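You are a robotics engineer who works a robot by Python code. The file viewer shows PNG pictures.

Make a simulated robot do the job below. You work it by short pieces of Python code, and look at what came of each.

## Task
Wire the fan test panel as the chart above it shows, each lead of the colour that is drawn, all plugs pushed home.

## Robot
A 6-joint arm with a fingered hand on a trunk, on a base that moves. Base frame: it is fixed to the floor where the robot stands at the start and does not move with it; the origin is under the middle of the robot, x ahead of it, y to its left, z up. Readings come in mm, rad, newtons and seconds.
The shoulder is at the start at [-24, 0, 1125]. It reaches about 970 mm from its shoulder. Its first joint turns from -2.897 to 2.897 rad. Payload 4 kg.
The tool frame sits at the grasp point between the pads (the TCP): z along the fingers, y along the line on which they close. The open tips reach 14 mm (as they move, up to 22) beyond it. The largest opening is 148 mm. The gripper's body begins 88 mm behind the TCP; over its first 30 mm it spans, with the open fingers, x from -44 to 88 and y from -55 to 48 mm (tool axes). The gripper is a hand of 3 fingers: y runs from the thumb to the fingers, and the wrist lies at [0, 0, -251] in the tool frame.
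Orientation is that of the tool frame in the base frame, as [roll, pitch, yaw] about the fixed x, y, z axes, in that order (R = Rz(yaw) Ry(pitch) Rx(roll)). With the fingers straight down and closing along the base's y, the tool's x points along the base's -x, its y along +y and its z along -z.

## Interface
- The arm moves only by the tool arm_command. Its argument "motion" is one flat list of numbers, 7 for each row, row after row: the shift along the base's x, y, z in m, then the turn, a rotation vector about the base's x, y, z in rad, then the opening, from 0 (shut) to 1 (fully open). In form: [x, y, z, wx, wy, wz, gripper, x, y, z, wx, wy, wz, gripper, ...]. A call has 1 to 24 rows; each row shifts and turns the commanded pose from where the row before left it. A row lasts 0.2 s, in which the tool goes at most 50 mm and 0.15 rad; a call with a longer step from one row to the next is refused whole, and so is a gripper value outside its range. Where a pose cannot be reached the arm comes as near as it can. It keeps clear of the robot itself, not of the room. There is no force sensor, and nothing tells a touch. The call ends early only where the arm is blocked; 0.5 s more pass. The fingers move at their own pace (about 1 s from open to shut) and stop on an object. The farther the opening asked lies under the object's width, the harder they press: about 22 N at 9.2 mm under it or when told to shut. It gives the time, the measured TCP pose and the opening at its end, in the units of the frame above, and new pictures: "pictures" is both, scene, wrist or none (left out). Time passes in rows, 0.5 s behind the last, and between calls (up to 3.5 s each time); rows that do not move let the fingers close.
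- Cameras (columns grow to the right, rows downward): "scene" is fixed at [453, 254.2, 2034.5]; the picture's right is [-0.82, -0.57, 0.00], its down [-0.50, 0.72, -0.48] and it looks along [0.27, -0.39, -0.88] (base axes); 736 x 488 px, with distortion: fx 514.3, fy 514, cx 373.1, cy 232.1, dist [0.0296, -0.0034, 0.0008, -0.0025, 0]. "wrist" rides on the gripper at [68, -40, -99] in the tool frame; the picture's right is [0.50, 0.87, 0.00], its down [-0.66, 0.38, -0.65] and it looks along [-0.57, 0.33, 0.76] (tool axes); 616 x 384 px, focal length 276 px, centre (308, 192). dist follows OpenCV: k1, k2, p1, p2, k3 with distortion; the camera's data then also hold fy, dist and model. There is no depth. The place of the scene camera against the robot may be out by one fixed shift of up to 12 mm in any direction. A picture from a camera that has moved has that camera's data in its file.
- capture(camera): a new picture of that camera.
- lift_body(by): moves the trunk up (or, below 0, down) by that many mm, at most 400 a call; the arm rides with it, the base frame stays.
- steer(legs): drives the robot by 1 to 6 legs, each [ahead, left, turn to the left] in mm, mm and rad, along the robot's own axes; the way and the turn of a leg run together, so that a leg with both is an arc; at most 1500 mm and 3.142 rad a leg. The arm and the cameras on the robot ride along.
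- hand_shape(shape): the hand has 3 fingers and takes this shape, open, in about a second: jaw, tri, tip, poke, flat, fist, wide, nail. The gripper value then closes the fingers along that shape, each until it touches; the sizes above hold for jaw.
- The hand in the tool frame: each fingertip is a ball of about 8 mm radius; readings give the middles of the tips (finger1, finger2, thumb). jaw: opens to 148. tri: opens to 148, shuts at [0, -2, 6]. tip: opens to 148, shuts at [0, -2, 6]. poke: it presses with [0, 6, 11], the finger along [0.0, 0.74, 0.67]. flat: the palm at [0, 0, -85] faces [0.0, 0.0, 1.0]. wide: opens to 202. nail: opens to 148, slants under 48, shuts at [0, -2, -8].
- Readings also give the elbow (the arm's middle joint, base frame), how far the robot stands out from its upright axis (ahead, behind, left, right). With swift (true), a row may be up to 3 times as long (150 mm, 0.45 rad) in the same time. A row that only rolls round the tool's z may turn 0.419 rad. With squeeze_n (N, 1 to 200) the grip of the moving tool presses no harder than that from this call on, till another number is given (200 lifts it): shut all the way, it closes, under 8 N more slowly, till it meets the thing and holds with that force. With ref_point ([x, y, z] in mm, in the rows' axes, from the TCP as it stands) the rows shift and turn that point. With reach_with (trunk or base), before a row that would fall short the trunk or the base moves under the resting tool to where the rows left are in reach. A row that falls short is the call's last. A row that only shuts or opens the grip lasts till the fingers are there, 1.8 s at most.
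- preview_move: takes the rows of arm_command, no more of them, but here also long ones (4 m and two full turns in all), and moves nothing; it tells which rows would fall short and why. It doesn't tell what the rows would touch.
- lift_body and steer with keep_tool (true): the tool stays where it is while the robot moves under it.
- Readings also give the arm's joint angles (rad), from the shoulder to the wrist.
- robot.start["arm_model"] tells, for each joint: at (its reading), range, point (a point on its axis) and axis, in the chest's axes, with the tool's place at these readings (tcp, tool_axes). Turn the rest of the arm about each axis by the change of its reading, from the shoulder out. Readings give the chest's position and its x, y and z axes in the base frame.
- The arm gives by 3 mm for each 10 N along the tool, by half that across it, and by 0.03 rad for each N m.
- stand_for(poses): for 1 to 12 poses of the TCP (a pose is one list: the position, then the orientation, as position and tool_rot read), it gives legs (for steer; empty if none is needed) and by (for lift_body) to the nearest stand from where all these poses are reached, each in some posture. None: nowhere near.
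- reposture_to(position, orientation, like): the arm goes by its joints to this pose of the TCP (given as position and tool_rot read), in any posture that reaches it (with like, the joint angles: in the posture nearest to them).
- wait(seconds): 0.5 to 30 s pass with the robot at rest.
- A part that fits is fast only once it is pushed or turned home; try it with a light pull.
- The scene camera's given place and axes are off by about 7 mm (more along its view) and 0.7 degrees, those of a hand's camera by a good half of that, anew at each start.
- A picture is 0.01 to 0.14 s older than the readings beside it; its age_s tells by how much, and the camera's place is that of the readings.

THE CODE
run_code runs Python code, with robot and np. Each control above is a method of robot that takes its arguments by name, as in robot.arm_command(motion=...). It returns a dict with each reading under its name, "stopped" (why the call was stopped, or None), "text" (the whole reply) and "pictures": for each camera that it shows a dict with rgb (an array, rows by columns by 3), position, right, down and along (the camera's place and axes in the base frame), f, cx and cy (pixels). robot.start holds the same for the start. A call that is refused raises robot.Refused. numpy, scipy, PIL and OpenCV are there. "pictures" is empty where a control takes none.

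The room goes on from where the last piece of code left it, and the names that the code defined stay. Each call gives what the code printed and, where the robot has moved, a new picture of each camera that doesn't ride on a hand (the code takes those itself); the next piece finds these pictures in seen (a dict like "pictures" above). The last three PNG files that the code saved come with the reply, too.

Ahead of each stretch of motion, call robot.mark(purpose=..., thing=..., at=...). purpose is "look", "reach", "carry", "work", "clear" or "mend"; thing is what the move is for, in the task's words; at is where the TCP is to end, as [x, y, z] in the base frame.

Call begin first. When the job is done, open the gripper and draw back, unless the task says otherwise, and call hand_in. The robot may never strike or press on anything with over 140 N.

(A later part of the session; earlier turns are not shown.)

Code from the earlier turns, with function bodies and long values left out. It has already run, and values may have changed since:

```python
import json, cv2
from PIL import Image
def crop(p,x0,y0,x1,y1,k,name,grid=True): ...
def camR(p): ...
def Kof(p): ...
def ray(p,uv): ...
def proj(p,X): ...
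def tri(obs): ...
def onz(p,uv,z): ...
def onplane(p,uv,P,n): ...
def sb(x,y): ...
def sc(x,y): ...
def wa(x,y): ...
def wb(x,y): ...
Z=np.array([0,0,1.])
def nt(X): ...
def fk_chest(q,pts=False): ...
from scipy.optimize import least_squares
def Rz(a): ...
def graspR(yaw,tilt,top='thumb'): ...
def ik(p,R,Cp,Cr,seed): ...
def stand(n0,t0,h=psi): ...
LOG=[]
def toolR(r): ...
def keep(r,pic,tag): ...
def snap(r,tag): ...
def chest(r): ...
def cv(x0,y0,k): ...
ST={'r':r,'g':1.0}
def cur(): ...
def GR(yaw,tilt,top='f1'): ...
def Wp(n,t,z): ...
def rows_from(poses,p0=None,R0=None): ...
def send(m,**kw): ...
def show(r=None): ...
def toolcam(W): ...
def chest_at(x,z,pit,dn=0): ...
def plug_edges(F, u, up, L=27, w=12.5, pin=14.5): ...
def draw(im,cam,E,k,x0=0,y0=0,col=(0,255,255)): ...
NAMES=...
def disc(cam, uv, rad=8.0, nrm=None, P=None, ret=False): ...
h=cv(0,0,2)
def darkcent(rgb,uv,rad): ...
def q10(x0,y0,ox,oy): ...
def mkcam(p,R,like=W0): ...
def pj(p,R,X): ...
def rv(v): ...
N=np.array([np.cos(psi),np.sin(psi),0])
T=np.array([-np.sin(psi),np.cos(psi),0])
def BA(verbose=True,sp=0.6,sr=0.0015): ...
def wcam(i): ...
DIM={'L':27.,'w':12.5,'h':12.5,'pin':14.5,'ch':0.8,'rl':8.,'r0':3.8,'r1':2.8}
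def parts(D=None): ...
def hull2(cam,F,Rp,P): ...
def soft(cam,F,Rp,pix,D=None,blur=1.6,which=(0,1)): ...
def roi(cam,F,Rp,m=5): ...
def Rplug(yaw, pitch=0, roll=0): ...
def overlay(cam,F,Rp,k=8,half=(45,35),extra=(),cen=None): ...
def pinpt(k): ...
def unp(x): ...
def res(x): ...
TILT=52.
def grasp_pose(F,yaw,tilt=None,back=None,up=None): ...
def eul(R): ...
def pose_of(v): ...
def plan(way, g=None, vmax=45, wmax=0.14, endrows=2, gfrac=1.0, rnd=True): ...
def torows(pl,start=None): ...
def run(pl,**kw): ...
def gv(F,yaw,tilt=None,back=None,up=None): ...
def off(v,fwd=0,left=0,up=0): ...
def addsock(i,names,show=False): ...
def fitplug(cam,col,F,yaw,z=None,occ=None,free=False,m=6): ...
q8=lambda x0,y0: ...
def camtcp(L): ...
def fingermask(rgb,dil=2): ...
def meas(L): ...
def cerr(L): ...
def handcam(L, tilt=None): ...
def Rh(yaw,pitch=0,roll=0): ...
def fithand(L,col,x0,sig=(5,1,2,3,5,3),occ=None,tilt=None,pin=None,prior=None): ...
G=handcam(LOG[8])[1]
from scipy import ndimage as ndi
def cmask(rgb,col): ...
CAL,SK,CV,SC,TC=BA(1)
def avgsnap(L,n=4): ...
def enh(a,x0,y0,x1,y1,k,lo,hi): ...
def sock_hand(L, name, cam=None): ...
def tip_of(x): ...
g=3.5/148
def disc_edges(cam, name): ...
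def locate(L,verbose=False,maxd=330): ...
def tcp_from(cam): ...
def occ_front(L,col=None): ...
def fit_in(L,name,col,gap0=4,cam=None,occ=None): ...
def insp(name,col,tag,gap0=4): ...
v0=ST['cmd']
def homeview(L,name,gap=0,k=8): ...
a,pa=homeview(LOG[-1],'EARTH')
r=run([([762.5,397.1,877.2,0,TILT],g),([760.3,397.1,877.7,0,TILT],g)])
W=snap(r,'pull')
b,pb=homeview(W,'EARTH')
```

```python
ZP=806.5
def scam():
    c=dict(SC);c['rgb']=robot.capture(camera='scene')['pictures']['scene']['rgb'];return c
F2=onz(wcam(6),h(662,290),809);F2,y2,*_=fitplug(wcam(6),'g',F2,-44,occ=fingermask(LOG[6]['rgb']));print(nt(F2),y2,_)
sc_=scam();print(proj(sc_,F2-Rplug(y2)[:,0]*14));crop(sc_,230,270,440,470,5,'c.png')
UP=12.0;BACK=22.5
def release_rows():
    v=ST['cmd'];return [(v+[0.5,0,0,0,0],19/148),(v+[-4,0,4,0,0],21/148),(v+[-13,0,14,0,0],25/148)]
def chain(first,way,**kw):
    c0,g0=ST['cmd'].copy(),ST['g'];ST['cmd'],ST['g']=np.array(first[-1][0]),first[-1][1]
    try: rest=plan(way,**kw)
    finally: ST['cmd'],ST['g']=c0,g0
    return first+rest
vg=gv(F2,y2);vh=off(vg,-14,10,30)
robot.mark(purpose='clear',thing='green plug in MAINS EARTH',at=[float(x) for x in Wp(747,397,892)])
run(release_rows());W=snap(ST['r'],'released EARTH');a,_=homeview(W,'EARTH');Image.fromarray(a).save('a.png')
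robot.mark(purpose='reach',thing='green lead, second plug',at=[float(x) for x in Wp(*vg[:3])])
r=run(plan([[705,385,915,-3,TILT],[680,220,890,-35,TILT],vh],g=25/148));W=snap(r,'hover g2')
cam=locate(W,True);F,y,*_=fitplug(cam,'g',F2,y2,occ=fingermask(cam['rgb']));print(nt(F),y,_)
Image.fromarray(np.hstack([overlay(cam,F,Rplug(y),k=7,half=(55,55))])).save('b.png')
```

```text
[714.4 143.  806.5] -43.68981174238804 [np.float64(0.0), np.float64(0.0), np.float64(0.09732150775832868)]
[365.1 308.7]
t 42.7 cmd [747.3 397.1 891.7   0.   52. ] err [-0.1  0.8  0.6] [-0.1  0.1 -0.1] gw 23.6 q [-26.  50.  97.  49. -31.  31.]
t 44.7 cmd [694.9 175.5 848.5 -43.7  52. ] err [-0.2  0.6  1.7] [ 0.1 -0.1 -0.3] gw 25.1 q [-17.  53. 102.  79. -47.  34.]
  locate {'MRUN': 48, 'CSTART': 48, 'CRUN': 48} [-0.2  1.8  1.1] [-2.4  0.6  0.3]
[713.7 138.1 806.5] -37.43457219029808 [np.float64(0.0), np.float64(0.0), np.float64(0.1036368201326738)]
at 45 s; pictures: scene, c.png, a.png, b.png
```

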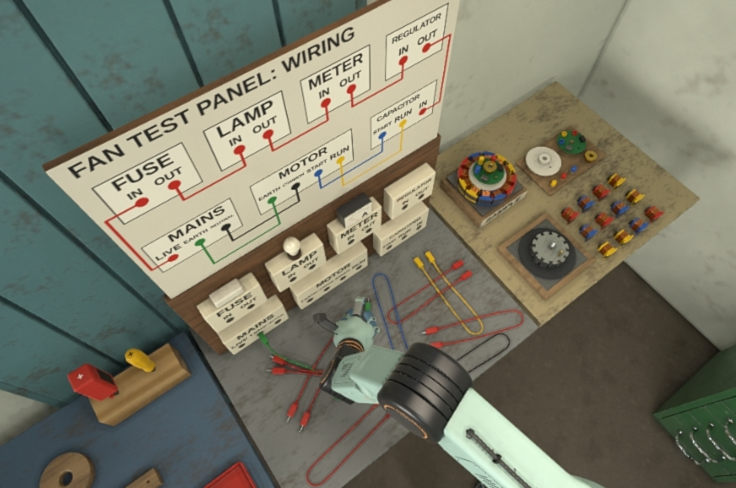

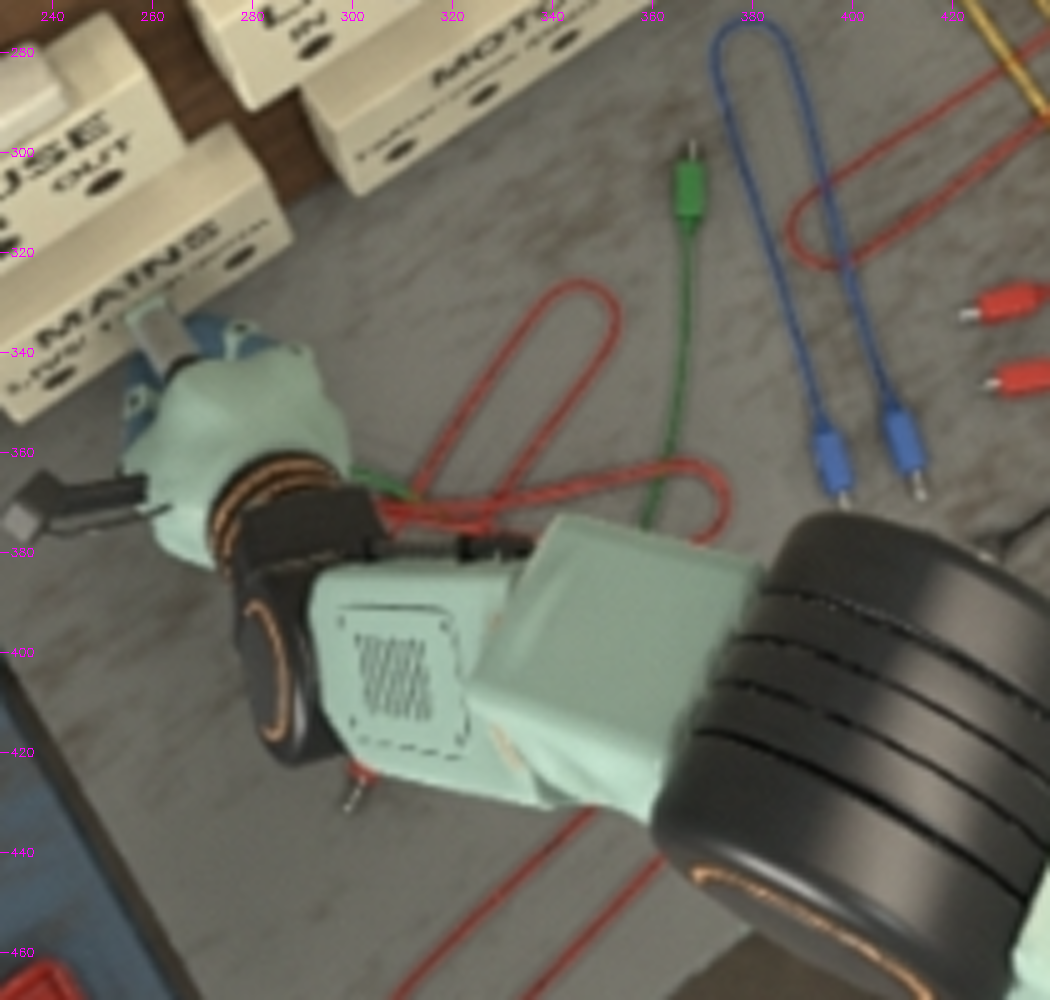

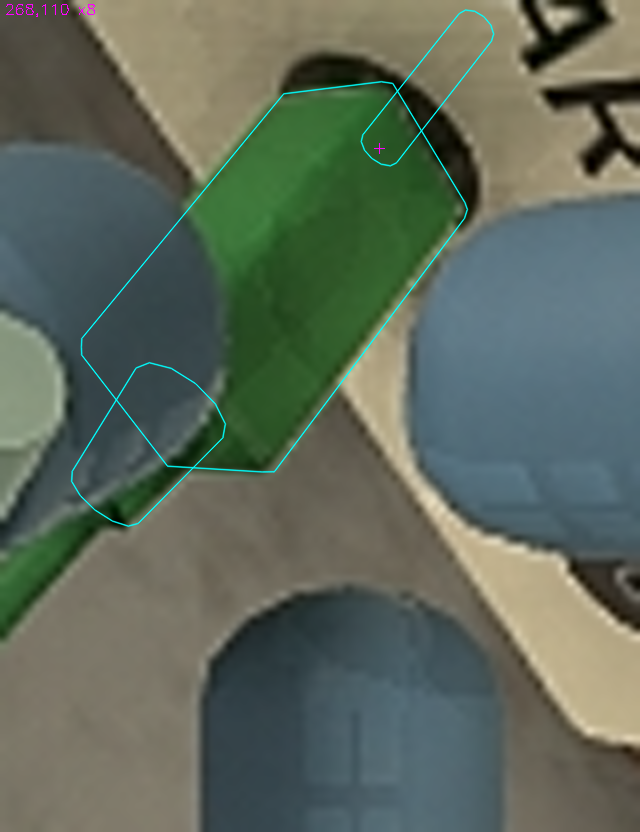

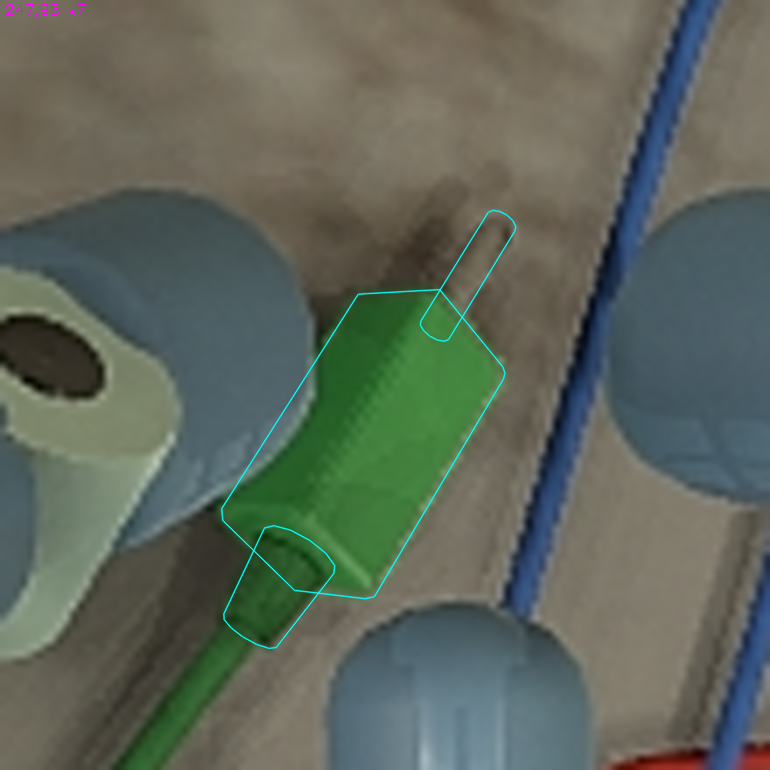

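```python
BACK=23.3;ZG=818.8;GF=3.5/148
def hover_err(L,cam=None):
    cam=cam or locate(L);p=nt(tcp_from(cam)[0]);m=nt(meas(L)[0]);e=p-ST['cmd'][:3];e[2]=0.7*((p[2]-0.5+m[2])/2-ST['cmd'][2]);return np.r_[e,0,0]
def descend_rows(F,y,e_,g,gpre=None):
    vg=gv(F,y);vg[2]=ZG;vg=vg-e_
    return plan([off(vg,0,0,13),vg],vmax=15,g=gpre)+[(vg,g)]*3
def inhand(col,tag,pin=None,L=None):
    W=snap(ST['r'],tag) if L is None else L;tp=W['tips']@G.T
    x,hc=fithand(W,col,[21.5,0,-11.3,0,0,0],sig=(4,.5,1,2,4,2),occ=occ_front(W),pin=pin);print('tips',tp.ravel(),'\n plug',x,'tip',tip_of(x))
    return W,x,overlay(hc,x[:3],Rh(*x[3:]),k=7,half=(45,55),cen=(315,155))
e_=hover_err(LOG[-1],cam);print(e_)
r=run(descend_rows(F,y,e_,GF));W,x,a=inhand('g','closed g2')
robot.mark(purpose='carry',thing='green lead, second plug to MOTOR EARTH',at=[float(x) for x in SK['MEARTH']-N*22+Z*11.5])
v0=ST['cmd'];r=run([(off(v0,0,0,4),GF),(off(v0,0,0,10),GF),(off(v0,-1,2,20),GF)]);W,x,b=inhand('g','lift g2')
Image.fromarray(np.hstack([a,b])).save('a.png')
```

```text
[0.7 0.9 1.2 0.  0. ]
t 46.9 cmd [694.5 151.4 817.6 -37.4  52. ] err [0.7 1.6 0.9] [-0.1  0.  -0.2] gw 11.5 q [-12.  55. 105.  62. -45.  44.]
tips [  4.5  -0.4   3.4   2.3 -12.4  -6.5  -0.6  10.9  -8.1] 
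 plug [ 25.1   0.2 -13.3   5.8  -3.5  -0.4] tip [ 39.    1.7 -14.1]
t 47.9 cmd [694.9 153.6 837.6 -37.4  52. ] err [ 1.3  0.9 -0.6] [ 0.1 -0.1 -0. ] gw 10.9 q [-13.  53. 106.  64. -45.  42.]
tips [  2.7  -0.3   2.6   1.6 -12.3  -7.9  -0.6  10.9  -8.1] 
 plug [ 24.2   0.5 -14.3   6.2  -4.1  -1.1] tip [ 38.1   2.  -15.3]
at 48 s; pictures: scene, a.png
```

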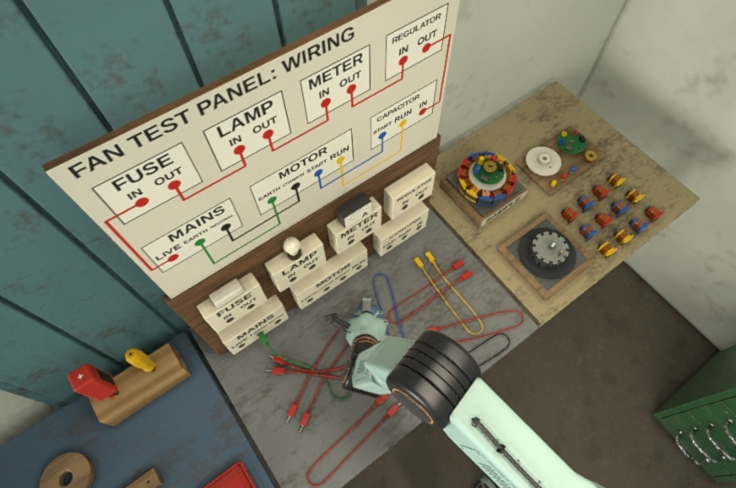

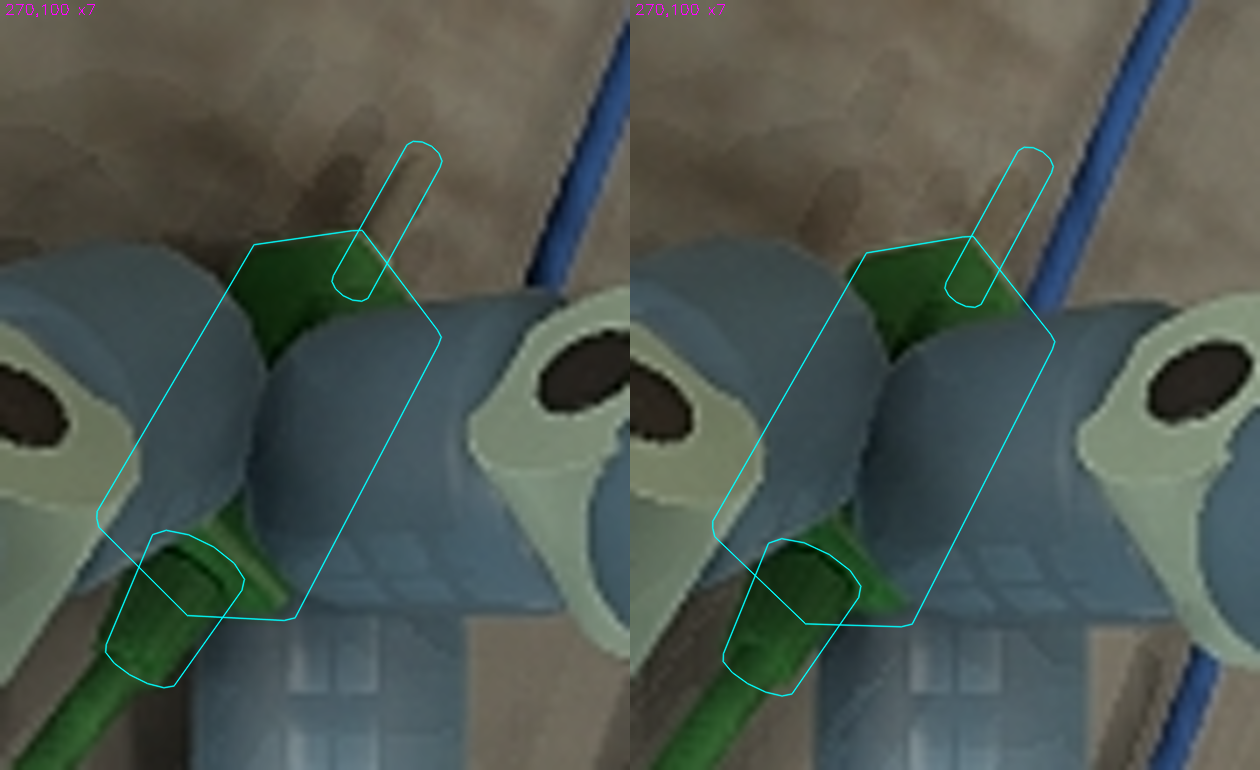

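```python
for i,L in enumerate(LOG): print(i,L['tag'],end='; ')
def cmask(rgb,col):
    a=rgb.astype(np.float32);R,G_,B=a[...,0],a[...,1],a[...,2];S=(R+G_+B)/3+8
    if col=='k': return np.clip((100-(R+G_+B)/3)/42,0,1)
    v={'r':R-1.25*G_+0.17*B,'g':G_-0.62*R-0.38*B,'b':B-1.75*G_+0.85*R,'y':0.5*(R+G_)-1.25*B}[col]
    thr={'r':0.45,'g':0.3,'b':0.22,'y':0.45}[col]
    b=v/S>thr
    if col=='r': b&=G_<0.55*R
    if col=='y': b&=G_>0.6*R
    if col=='g': b&=G_>1.35*R
    inner=ndi.binary_erosion(b)
    if not inner.any(): return b.astype(np.float32)
    d,idx=ndi.distance_transform_edt(~inner,return_indices=True);amp=v[idx[0],idx[1]]
    m=np.clip((v/amp-0.1)/0.8,0,1);m[d>4.5]=0;m[inner]=1
    return m
irel=[i for i,L in enumerate(LOG) if L['tag']=='released EARTH'][0];ih2=[i for i,L in enumerate(LOG) if L['tag']=='hover g2'][0]
vw=[(irel,SK['EARTH'],0),(7,Wp(736.1,168.1,806),-44.5),(8,Wp(735.3,167.4,806),-44.5),(ih2,Wp(713.7,138.1,806.5),-37.4),(4,Wp(737.1,169,805),-45)]
data=[]
for i,F_,y_ in vw:
    cam=locate(LOG[i]);occ=fingermask(cam['rgb'],2);pix=roi(cam,F_,Rplug(y_),5)
    q,H=hull2(cam,F_,Rplug(y_),parts()[1]);xx,yy=np.meshgrid(np.arange(616),np.arange(384));al=np.c_[xx.ravel(),yy.ravel()]
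    q2,H2=hull2(cam,F_+Rplug(y_)[:,0]*3,Rplug(y_),parts()[1]);ex=al[(al@H2.equations[:,:2].T+H2.equations[:,2]).max(1)<4]
    pix=np.unique(np.r_[pix,ex],axis=0);pix=pix[occ[pix[:,1],pix[:,0]]==0];data.append((cam,pix,cmask(cam['rgb'],'g')[pix[:,1],pix[:,0]],F_,y_))
def unp(x):
    D=dict(DIM);D.update(L=x[0],w=x[1],h=x[2],ch=x[3],r0=x[4],r1=x[5]);Ps=[]
    for j,(cam,pix,m,F_,y_) in enumerate(data):
        e=x[7+4*j:11+4*j];Ps.append((F_+e[:3],Rplug(y_+e[3])) if j==0 else (np.r_[F_[:2]+e[:2],x[6]+e[2]],Rplug(y_+e[3])))
    return D,Ps
def res(x):
    D,Ps=unp(x);return np.concatenate([soft(cam,*P_,pix,D)-m for (cam,pix,m,_,_),P_ in zip(data,Ps)]+[x[7:11]*[3,3,3,1],x[13::4]*2])
o=least_squares(res,np.r_[27.5,12.5,11.8,0.8,3.8,2.8,806,np.zeros(4*len(data))+.01],loss='soft_l1',f_scale=0.4,max_nfev=30);D,Ps=unp(o.x);print('\n',D,o.x[6],o.x[7:].reshape(-1,4),np.sqrt(np.mean(o.fun**2)))
Dold=dict(DIM);DIM.update(D)
Image.fromarray(np.hstack([overlay(d_[0],*P_,k=7,half=(32,40)) for d_,P_ in zip(data,Ps)][:4])).save('a.png')
```

```text
0 start; 1 low1; 2 drove; 3 low2; 4 app1; 5 high; 6 app2; 7 hover g1; 8 at g1; 9 closed g1; 10 lift g1; 11 hover g1 b; 12 closed g1 b; 13 lift g1 b; 14 pre EARTH; 15 pre EARTH 2; 16 mouth EARTH; 17 in EARTH; 18 home EARTH; 19 regrip EARTH; 20 push2 EARTH; 21 wiggle; 22 push3; 23 pull; 24 released EARTH; 25 hover g2; 26 closed g2; 27 lift g2; 
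 {'L': np.float64(28.063138001429103), 'w': np.float64(13.021290874068127), 'h': np.float64(13.097055881260275), 'pin': 14.0, 'ch': np.float64(1.4026553591755295), 'rl': 8.0, 'r0': np.float64(4.28639042832824), 'r1': np.float64(2.678822435249905)} 806.139527857947 [[ 0.   0.2 -0.1 -0.2]
 [ 0.1  0.7 -0.1  0.8]
 [ 1.2  1.4  0.1  1.7]
 [ 0.1 -0.3  0.  -0.4]
 [-0.5  0.3 -0.  -0.1]] 0.05295657952680642
at 48 s; pictures: a.png
```

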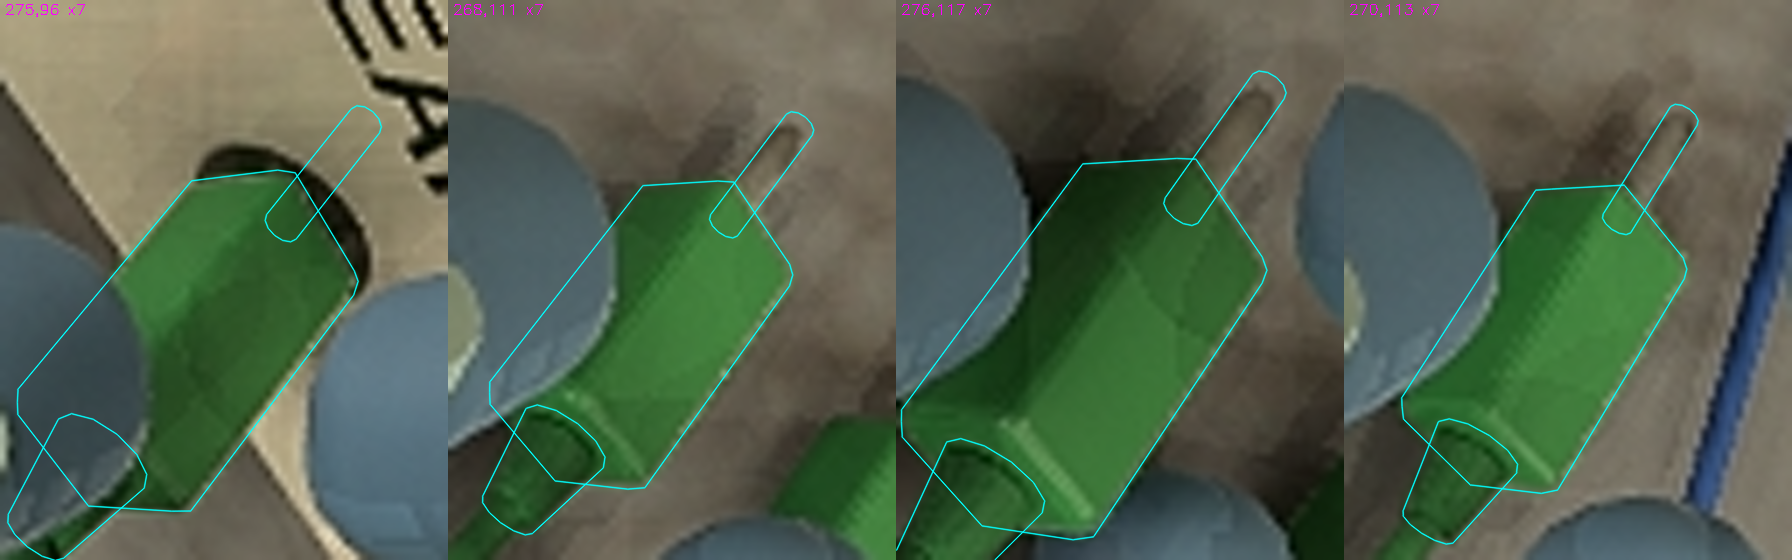

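```python
DIM.update(L=28.,w=13.,h=13.,ch=1.4,r0=4.25,r1=2.7,pin=13.3);ZP=806.1
for i in (13,14,15,16,26): print(i,fithand(LOG[i],'g',[21.5,0,-11.3,0,0,0],sig=(4,.5,1,2,4,2),occ=occ_front(LOG[i]))[0])
W,x,b=inhand('g','lift g2 b');Image.fromarray(b).save('b.png')
def hand_for(x,name,standoff,k=1.0):
    # hand pose [n,t,z,yaw,tilt] that puts the pin tip 'standoff' before the socket with the plug along its axis
    yaw,tilt=-k*x[3],TILT-k*x[4];R=GR(yaw,tilt)@G.T
    return np.r_[nt(SK[name]-N*standoff-R@tip_of(x)),yaw,tilt]
vp=hand_for(x,'MEARTH',11)-[0,0,1.5,0,0];print(vp)
r=run(plan([[688,185,872,-25,54],[700,250,882,-8,55],vp],vmax=30));W,x,b=inhand('g','pre MEARTH');Image.fromarray(b).save('a.png');crop(W,0,0,616,384,2,'c.png')
```

```text
13 [ 20.6   0.3 -12.2   0.4  -4.9  -1.2]
14 [ 21.    0.4 -11.5   1.3  -1.7  -0.4]
15 [ 21.1   0.1 -10.8   1.    0.3   0.6]
16 [ 21.4   0.  -10.9   1.1   0.8   0.4]
26 [ 25.7  -0.1 -13.9   6.7  -2.7  -0.7]
tips [  2.7  -0.3   2.6   1.6 -12.3  -7.9  -0.6  10.9  -8.1] 
 plug [ 25.1   0.1 -14.9   8.1  -1.5  -4.8] tip [ 38.3   2.  -15.3]
[734.1 262.  881.   -8.1  53.5]
t 49.6 cmd [734.1 262.  881.   -8.1  53.5] err [0.4 0.5 1.3] [ 0.  -0.  -0.3] gw 10.6 q [-15.  47. 109.  35. -38.  45.]
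tips [  2.7  -0.3   2.6   0.9 -11.2  -8.5   0.3  11.4  -8.4] 
 plug [ 25.3  -0.1 -15.8   7.3  -1.9  -3. ] tip [ 38.5   1.6 -16.2]
at 50 s; pictures: scene, b.png, a.png, c.png
```

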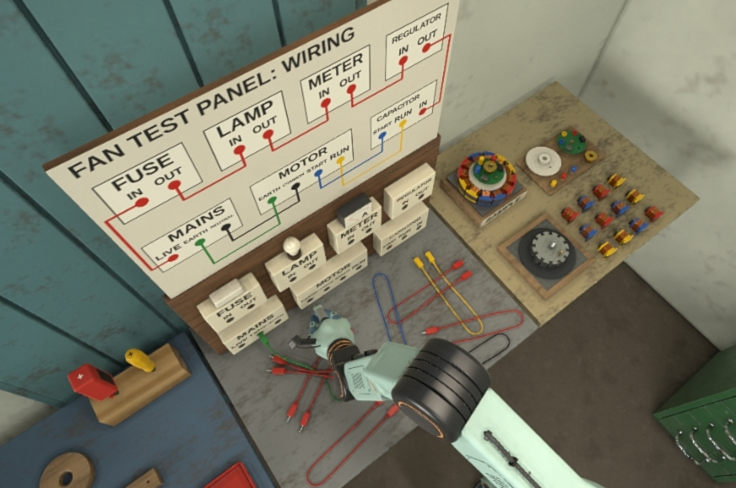

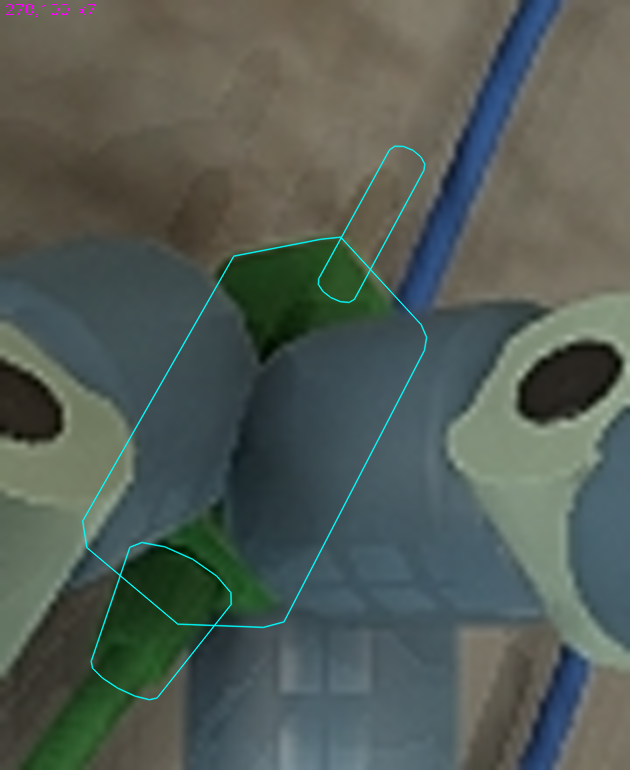

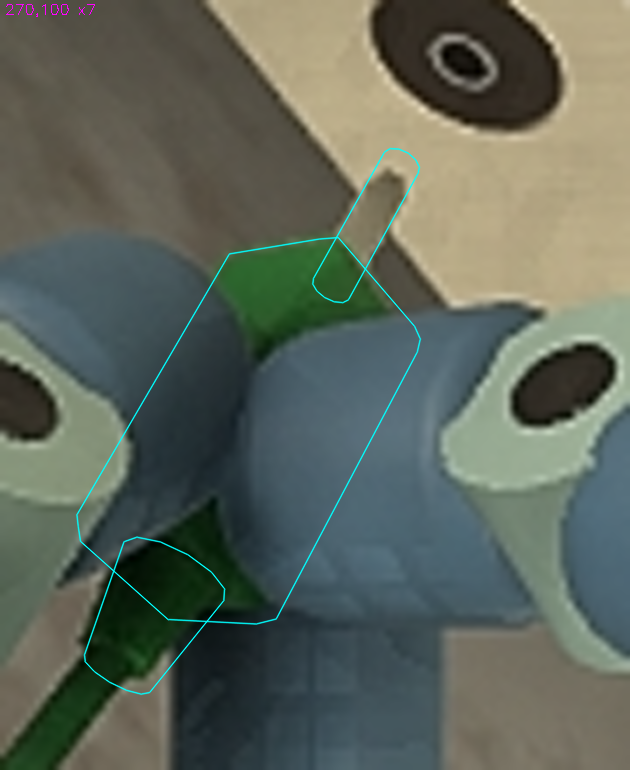

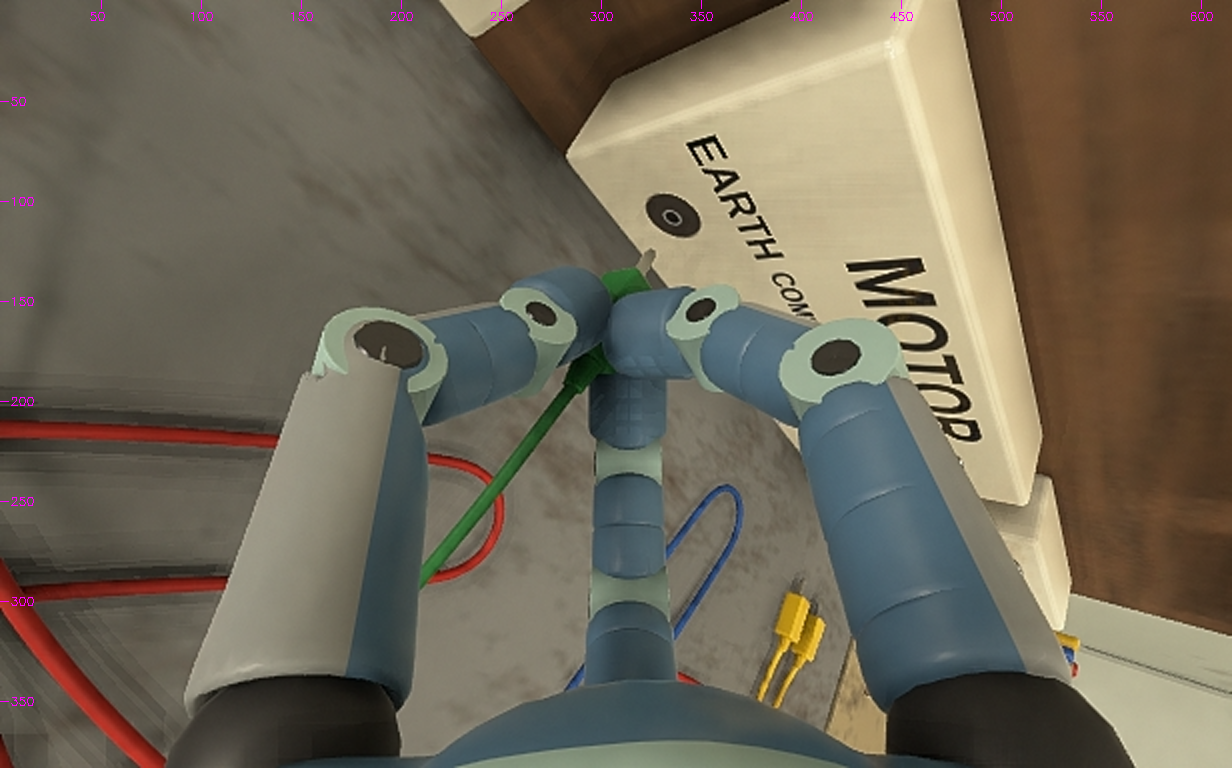

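```python
PINR=1.5
def pin_soft(cam,F,Rp,pix,blur=1.4,Lp=None,r=None):
    Lp=Lp or DIM['pin'];r=r or PINR;A3=F;B3=F+Rp[:,0]*(Lp-r);a=pj(cam['position'],cam['R'],A3);b=pj(cam['position'],cam['R'],B3)
    rp=r*276.1/((B3-cam['position'])@cam['R'][:,2]);d=b-a;s_=np.clip(((pix-a)@d)/(d@d),0,1)
    return np.clip(0.5-(np.linalg.norm(pix-a-s_[:,None]*d,axis=1)-rp)/blur,0,1)
def pin_data(L,name,cam,hc,x,occ,M):
    b=pj(hc['position'],hc['R'],x[:3]+Rh(*x[3:])[:,0]*9);xx,yy=np.meshgrid(np.arange(int(b[0])-11,int(b[0])+13),np.arange(int(b[1])-12,int(b[1])+10));pix=np.c_[xx.ravel(),yy.ravel()]
    d=np.c_[(pix-[308,192])/276.1,np.ones(len(pix))]@cam['R'].T;X=cam['position']+d*(((SK[name]-cam['position'])@N)/(d@N))[:,None]-SK[name]
    zb=-12.5 if NAMES.index(name)<10 else -16
    Md=cv2.dilate((M>0.15).astype(np.uint8),np.ones((3,3),np.uint8))
    ok=(X[:,2]>zb)&(X[:,2]<8)&(np.linalg.norm(X,axis=1)>9.7)&(occ[pix[:,1],pix[:,0]]==0)&(Md[pix[:,1],pix[:,0]]==0);pix=pix[ok]
    if len(pix)<40: return None
    g_=L['rgb'].astype(float).mean(2)[pix[:,1],pix[:,0]];bg=np.percentile(g_,65);fg=np.percentile(g_,6)
    if bg-fg<12: return None
    return pix,np.clip(((bg-g_)/(bg-fg)-0.12)/0.62,0,1)
def fitfull(L,name,col,x0=None,Lp=None,cam=None,occ=None,usepin=True,pinpx=None):
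    cam=cam or locate(L);hc,_=handcam(L);M=cmask(L['rgb'],col);occ=occ_front(L) if occ is None else occ;tp=L['tips']@G.T
    x=np.array([22,0,-12,1.5,-2,0.] if x0 is None else x0,float);ym=0.5*tp[1:,1].mean()
    pd=pin_data(L,name,cam,hc,x,occ,M) if usepin else None
    for it in range(3):
        pix=roi(hc,x[:3],Rh(*x[3:]),6 if it<2 else 4);pix=pix[occ[pix[:,1],pix[:,0]]==0];bl=[4,2.2,1.6][it];mm=M[pix[:,1],pix[:,0]]
        def f(x):
            R=Rh(*x[3:]);pc=x[:3]-R[:,0]*(x[0]-0.3)/R[0,0]
            o=[soft(hc,x[:3],R,pix,blur=bl)-mm,[(pc[1]-ym+0.2)/0.5,(pc[2]+11.2)/1.5,(x[3]-1.5)/5,(x[4]+2)/12,x[5]/3]]
            if pd is not None: o.append(1.3*(pin_soft(hc,x[:3],R,pd[0],blur=bl*0.9,Lp=Lp)-pd[1]))
            if pinpx is not None: o.append(2.5*(pj(hc['position'],hc['R'],x[:3]+R[:,0]*(DIM['pin']-PINR))-pinpx))
            return np.concatenate(o)
        o=least_squares(f,x+1e-3,loss='soft_l1',f_scale=0.5,max_nfev=30);x=o.x
    return x,hc,cam,o.cost,pd is not None
def overlay2(hc,x,k=8,half=(42,55),cen=(315,150),extra=()):
    im=overlay(hc,x[:3],Rh(*x[3:]),k=k,half=half,cen=cen,extra=extra);return im
for Lp in (12.5,13,13.5,14):
    x,hc,cam,cs,up_=fitfull(LOG[15],'EARTH','g',Lp=Lp);print(Lp,x,round(cs,2),up_)
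W=snap(ST['r'],'pre MEARTH 2')
for Lp in (12.5,13,13.5,14):
    x,hc,cam,cs,up_=fitfull(W,'MEARTH','g',x0=[24,0,-15,4,-8,0],Lp=Lp);print(Lp,x,x[:3]+Rh(*x[3:])[:,0]*Lp,round(cs,2),up_)
x,hc,cam,cs,up_=fitfull(W,'MEARTH','g',x0=[24,0,-15,4,-8,0]);Image.fromarray(np.hstack([overlay2(hc,x),cv2.resize(W['rgb'][95:205,273:357],None,fx=8,fy=8,interpolation=cv2.INTER_CUBIC)])).save('a.png')
```

```text
12.5 [ 21.1   0.1 -10.7   1.4   0.8   0.2] 2.07 False
13 [ 21.1   0.1 -10.7   1.4   0.8   0.2] 2.07 False
13.5 [ 21.1   0.1 -10.7   1.4   0.8   0.2] 2.07 False
14 [ 21.1   0.1 -10.7   1.4   0.8   0.2] 2.07 False
12.5 [ 22.6   1.7 -13.    5.5  -6.2  -1. ] [ 35.    2.9 -14.4] 4.62 False
13 [ 22.6   1.7 -13.    5.5  -6.2  -1. ] [ 35.5   3.  -14.4] 4.62 False
13.5 [ 22.6   1.7 -13.    5.5  -6.2  -1. ] [ 36.    3.  -14.5] 4.62 False
14 [ 22.6   1.7 -13.    5.5  -6.2  -1. ] [ 36.5   3.1 -14.5] 4.62 False
at 50 s; pictures: a.png
```

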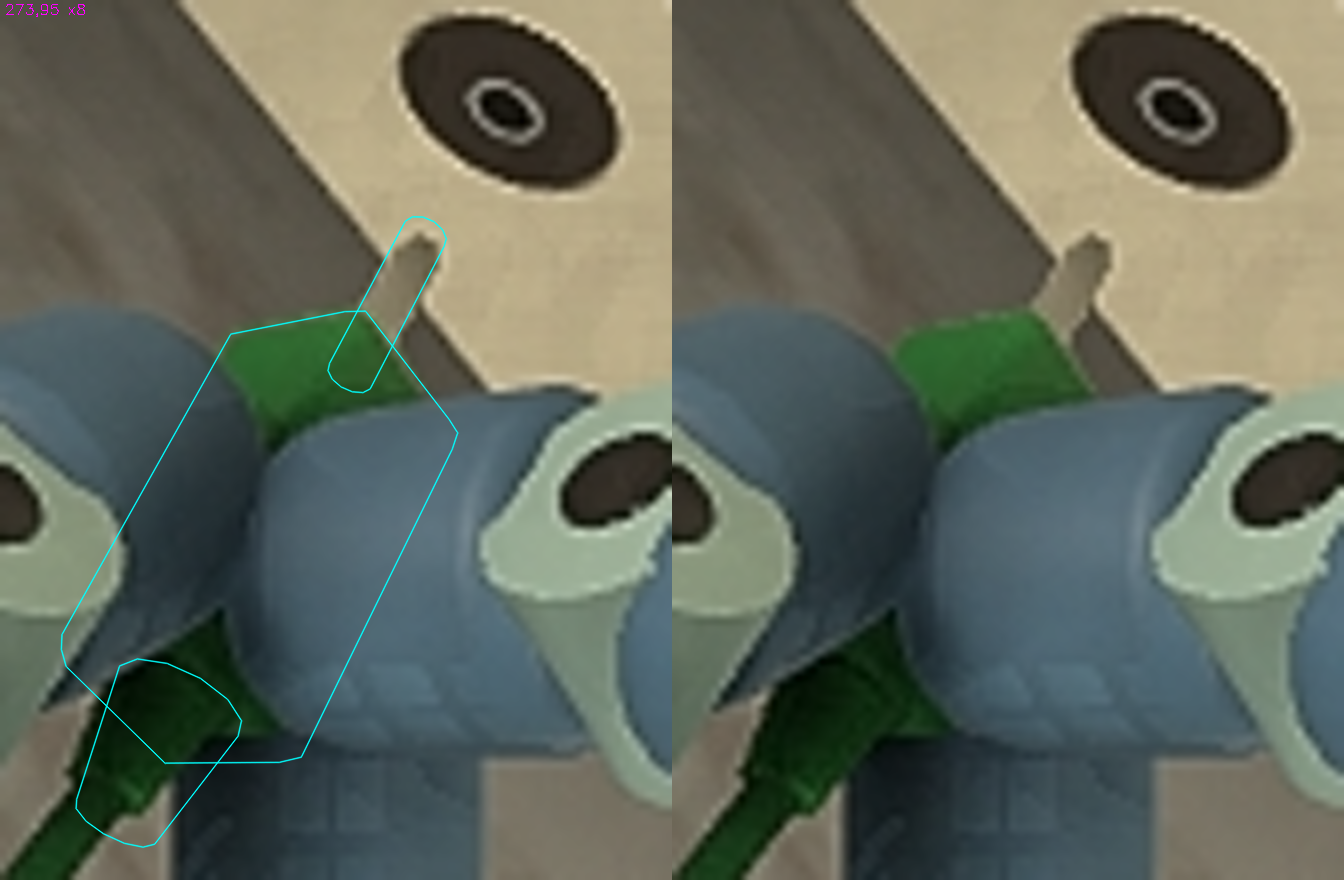

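```python
DIM['rc']=2.0
def caps(cam,A,B,r,pix,blur):
    a=pj(cam['position'],cam['R'],A);b=pj(cam['position'],cam['R'],B);rp=r*276.1/((A-cam['position'])@cam['R'][:,2]);d=b-a;s_=np.clip(((pix-a)@d)/(d@d),0,1)
    return np.clip(0.5-(np.linalg.norm(pix-a-s_[:,None]*d,axis=1)-rp)/blur,0,1)
def soft2(cam,F,Rp,pix,cd,D=None,blur=1.6):
    D=D or DIM;A=F-Rp[:,0]*(D['L']+D['rl']-1);B=A+Rp@np.array([-14,14*cd,-3])
    return np.maximum(soft(cam,F,Rp,pix,D,blur),caps(cam,A,B,D['rc'],pix,blur))
def roi2(cam,F,Rp,m=5):
    ps=parts();P_=np.r_[ps[0],ps[1]];q,H=hull2(cam,F,Rp,P_);lo=np.maximum(q.min(0)-m-1,0).astype(int);hi=np.minimum(q.max(0)+m+2,[616,384]).astype(int)
    xx,yy=np.meshgrid(np.arange(lo[0],hi[0]),np.arange(lo[1],hi[1]));pix=np.c_[xx.ravel(),yy.ravel()]
    return pix[(pix@H.equations[:,:2].T+H.equations[:,2]).max(1)<m]
data2=[]
for (cam,_,_,_,_),P_ in list(zip(data,Ps))[1:]:
    occ=fingermask(cam['rgb'],2);pix=roi2(cam,*P_,5);pix=pix[occ[pix[:,1],pix[:,0]]==0];data2.append((cam,P_,pix,cmask(cam['rgb'],'g')[pix[:,1],pix[:,0]]))
def res(x):
    D=dict(DIM);D.update(rl=x[0],r0=x[1],r1=x[2],rc=x[3]);return np.concatenate([soft2(cam,*P_,pix,x[4+j],D)-m for j,(cam,P_,pix,m) in enumerate(data2)])
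o=least_squares(res,np.r_[8,4.2,2.9,2,np.zeros(4)+.01],loss='soft_l1',f_scale=.4);print(np.round(o.x,2).tolist());DIM.update(rl=o.x[0],r0=o.x[1],r1=o.x[2],rc=o.x[3])
def pin_data(L,name,cam,hc,x,occ,M):
    b=pj(hc['position'],hc['R'],x[:3]+Rh(*x[3:])[:,0]*9);xx,yy=np.meshgrid(np.arange(int(b[0])-12,int(b[0])+14),np.arange(int(b[1])-13,int(b[1])+10));pix=np.c_[xx.ravel(),yy.ravel()]
    d=np.c_[(pix-[308,192])/276.1,np.ones(len(pix))]@cam['R'].T;X=cam['position']+d*(((SK[name]-cam['position'])@N)/(d@N))[:,None]-SK[name]
    Md=cv2.dilate((M>0.3).astype(np.uint8),np.ones((3,3),np.uint8))
    ok=(X[:,2]>ZB[NAMES.index(name)>=10])&(X[:,2]<8)&(np.linalg.norm(X,axis=1)>9.7)&(occ[pix[:,1],pix[:,0]]==0)&(Md[pix[:,1],pix[:,0]]==0);pix=pix[ok]
    if len(pix)<40: return None
    g_=L['rgb'].astype(float).mean(2)[pix[:,1],pix[:,0]];bg=np.percentile(g_,60);fg=np.sort(g_)[8]
    if bg-fg<12: return None
    return pix,np.clip(((bg-g_)/(bg-fg)-0.12)/0.56,0,1)
cam=locate(W);print('box bottom',nt(onplane(cam,(273+380/8-.5,95+257/8-.5),SK['MEARTH'],N)-SK['MEARTH']))
ZB=[-17.5,-17.5]
def fitfull(L,name,col,x0=None,Lp=None,cam=None,occ=None,usepin=True,pinpx=None):
    cam=cam or locate(L);hc,_=handcam(L);M=cmask(L['rgb'],col);occ=occ_front(L) if occ is None else occ;tp=L['tips']@G.T
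    x=np.r_[[22,0,-12,1,-3,0.] if x0 is None else x0[:6],0.];ym=0.5*tp[1:,1].mean()
    pd=pin_data(L,name,cam,hc,x[:6],occ,M) if usepin and name else None
    for it in range(3):
        pix=roi2(hc,x[:3],Rh(*x[3:6]),6 if it<2 else 4);pix=pix[occ[pix[:,1],pix[:,0]]==0];bl=[4,2.2,1.6][it];mm=M[pix[:,1],pix[:,0]]
        def f(x):
            R=Rh(*x[3:6]);pc=x[:3]-R[:,0]*(x[0]-0.3)/R[0,0]
            o=[soft2(hc,x[:3],R,pix,x[6],blur=bl)-mm,[(pc[1]-ym+0.2)/0.4,(pc[2]+11.2)/1.2,(x[3]-1)/3,(x[4]+2)/12,x[5]/2,x[6]]]
            if pd is not None: o.append(1.3*(pin_soft(hc,x[:3],R,pd[0],blur=bl*0.9,Lp=Lp)-pd[1]))
            if pinpx is not None: o.append(2.5*(pj(hc['position'],hc['R'],x[:3]+R[:,0]*(DIM['pin']-PINR))-pinpx))
            return np.concatenate(o)
        o=least_squares(f,x+1e-3,loss='soft_l1',f_scale=0.5,max_nfev=30);x=o.x
    return x[:6],hc,cam,o.cost,pd is not None
for Lp in (12.5,13,13.5,14,14.5):
    x,hc,cam,cs,up_=fitfull(LOG[15],'EARTH','g',Lp=Lp);print(Lp,x,x[:3]+Rh(*x[3:])[:,0]*Lp,round(cs,2),up_)
for Lp in (13,13.5,14):
    x,hc,cam,cs,up_=fitfull(W,'MEARTH','g',x0=[24,0,-16,2,-10,0],Lp=Lp);print(Lp,x,x[:3]+Rh(*x[3:])[:,0]*Lp,round(cs,2),up_)
Image.fromarray(overlay2(hc,x)).save('a.png')
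```

```text
[7.81, 4.32, 2.71, 1.89, 0.02, 0.11, 0.02, -0.01]
box bottom [ -0.  -13.  -22.5]
12.5 [ 21.2   0.5 -10.3   2.7   2.9   0.1] [33.7  1.1 -9.7] 5.6 True
13 [ 21.3   0.3 -10.7   2.    1.8   0.1] [ 34.2   0.8 -10.2] 4.97 True
13.5 [ 21.2   0.1 -11.    1.4   0.9   0.3] [ 34.7   0.4 -10.8] 4.6 True
14 [ 21.3  -0.1 -11.3   0.8  -0.1   0.4] [ 35.3   0.1 -11.3] 4.4 True
14.5 [ 21.3  -0.2 -11.5   0.3  -0.8   0.6] [ 35.8  -0.1 -11.7] 4.58 True
13 [ 24.    0.2 -15.1   1.2  -8.6  -0.4] [ 36.9   0.4 -17. ] 8.04 False
13.5 [ 24.    0.2 -15.1   1.2  -8.6  -0.4] [ 37.3   0.4 -17.1] 8.04 False
14 [ 24.    0.2 -15.1   1.2  -8.6  -0.4] [ 37.8   0.4 -17.2] 8.04 False
at 50 s; pictures: a.png
```

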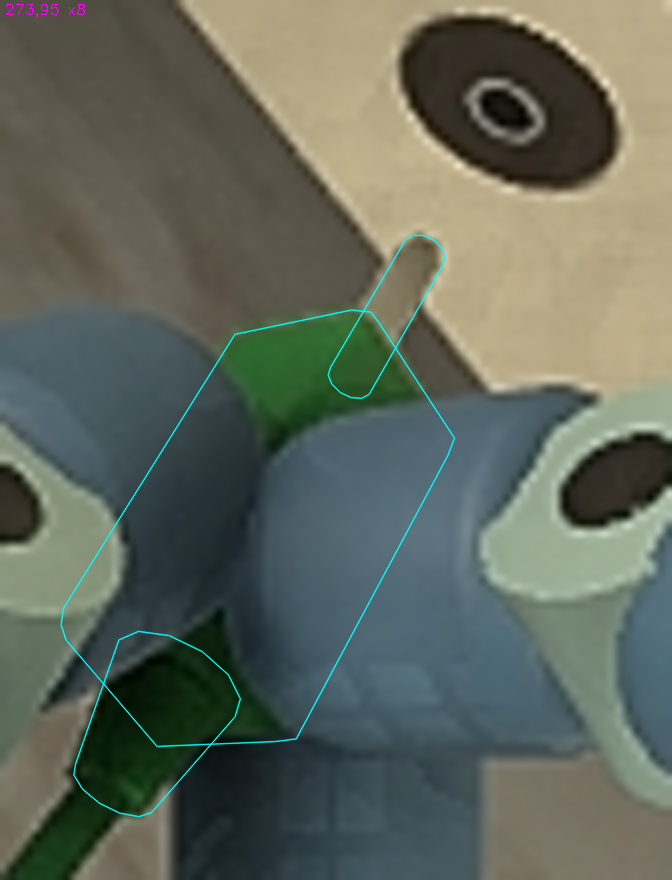

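```python
DIM['pin']=14.0;ZB=[-21,-21]
x,hc,cam,cs,up_=fitfull(W,'MEARTH','g',x0=[24,0,-16,2,-10,0]);print(x,tip_of(x),cs,up_)
def verr(cam):
    # measured-by-vision minus commanded, position and rotation
    p,R=tcp_from(cam);pc,Rc=pose_of(ST['cmd']);return p-pc,R@Rc.T
def aim(x,name,cam,standoff,k=1.0):
    dp,dR=verr(cam);yaw,tilt=-k*x[3],TILT-k*x[4];R=dR@GR(yaw,tilt)@G.T
    return np.r_[nt(SK[name]-N*standoff-R@tip_of(x)-dp),yaw,tilt]
def tipoff(x,name,cam):
    p,R=tcp_from(cam);R=R@G.T;u=R@Rh(*x[3:])[:,0];return nt(p+R@tip_of(x)-SK[name]),np.degrees([np.arctan2(u@T,u@N),np.arcsin(u[2])])
print(tipoff(x,'MEARTH',cam));vp=aim(x,'MEARTH',cam,10);print(vp)
r=run(plan([vp],vmax=10,wmax=0.08));W=snap(r,'pre MEARTH 3')
x,hc,cam,cs,up_=fitfull(W,'MEARTH','g',x0=x);print(W['tips']@G.T,x,tip_of(x),cs,up_,tipoff(x,'MEARTH',cam));Image.fromarray(overlay2(hc,x)).save('a.png')
```

```text
[ 24.    0.2 -15.1   1.5  -8.3  -0.5] [ 37.9   0.6 -17.1] 9.248039513719313 True
(array([-12.3,  -0.7,  -1.4]), array([-6.9, -6.9]))
[734.5 258.2 877.7  -1.5  60.3]
t 50.9 cmd [734.5 258.2 877.7  -1.5  60.3] err [0.5 1.6 0.4] [-0.1 -0.1  0. ] gw 10.9 q [-12.  50. 112.  19. -49.  54.]
[[  4.4   0.3   2.9]
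 [  1.  -12.7  -8.1]
 [  0.2  10.7  -7.9]] [ 24.5   0.1 -14.3   1.9  -6.3  -0.3] [ 38.4   0.5 -15.8] 8.72661987276077 True (array([-9.1, -0.5,  0.4]), array([0.5, 2. ]))
at 51 s; pictures: scene, a.png
```

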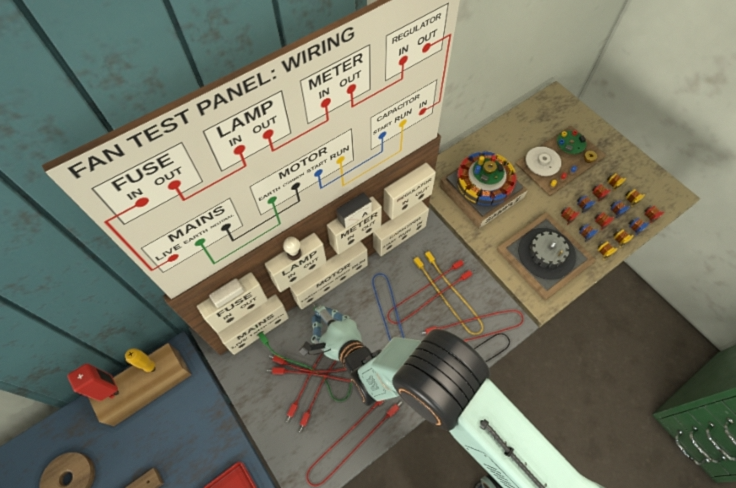

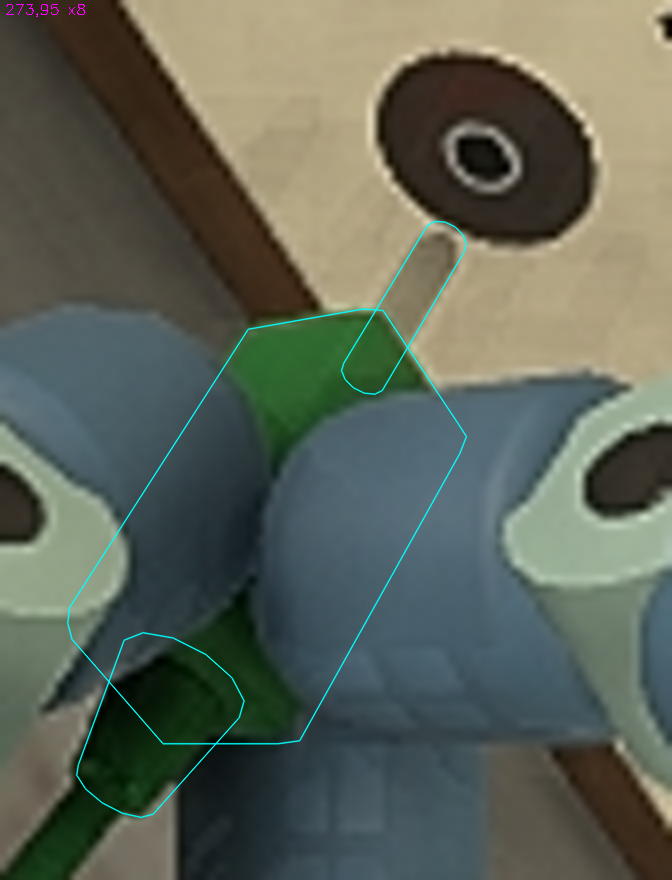

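```python
def enter(x,name,cam,depth=4,g=None):
    g=ST['g'] if g is None else g
    to,an=tipoff(x,name,cam);v=ST['cmd']-[0,to[1],to[2],0,0];d=-to[0]
    return run([(v+[d*0.45,0,0,0,0],g),(v+[d-1,0,0,0,0],g),(v+[d+depth*0.45,0,0,0,0],g),(v+[d+depth,0,-0.2,0,0],g)])
def look_in(name,col,x0,tag):
    W=snap(ST['r'],tag);x,hc,cam,cs,up_=fitfull(W,name,col,x0=x0,usepin=False);to,an=tipoff(x,name,cam);p,R=tcp_from(cam)
    Fw=nt(p+R@G.T@x[:3]-SK[name]);print('tips',(W['tips']@G.T).ravel(),'\n plug',x,'front rel socket',Fw,'angles',an,'defl',nt(p)-ST['cmd'][:3],'cost %.1f'%cs)
    sh=G@R.T@(SK[name]-p)
    return W,x,cam,Fw,np.hstack([overlay2(hc,x,k=7,extra=[sh]),overlay(cam,SK[name],Rplug(0),k=7,half=(42,55),cen=(315,150))])
robot.mark(purpose='work',thing='push green plug into MOTOR EARTH',at=[float(x) for x in SK['MEARTH']-N*24+Z*11])
enter(x,'MEARTH',cam);W,x,cam,Fw,im=look_in('MEARTH','g',x,'in MEARTH');Image.fromarray(im).save('a.png')
```

```text
t 52.2 cmd [747.5 258.7 877.1  -1.5  60.3] err [-0.7  1.  -0. ] [-0.1 -0.1  0.2] gw 10.6 q [-12.  51. 109.  19. -47.  53.]
tips [  2.8   0.6   2.4   1.  -12.7  -8.1   0.2  10.7  -7.9] 
 plug [ 24.6  -0.2 -14.5   1.5  -7.1  -0.5] front rel socket [-10.7  -0.8  -1. ] angles [0.2 1.2] defl [-1.  -0.3  0.8] cost 4.8
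at 52 s; pictures: scene, a.png
```

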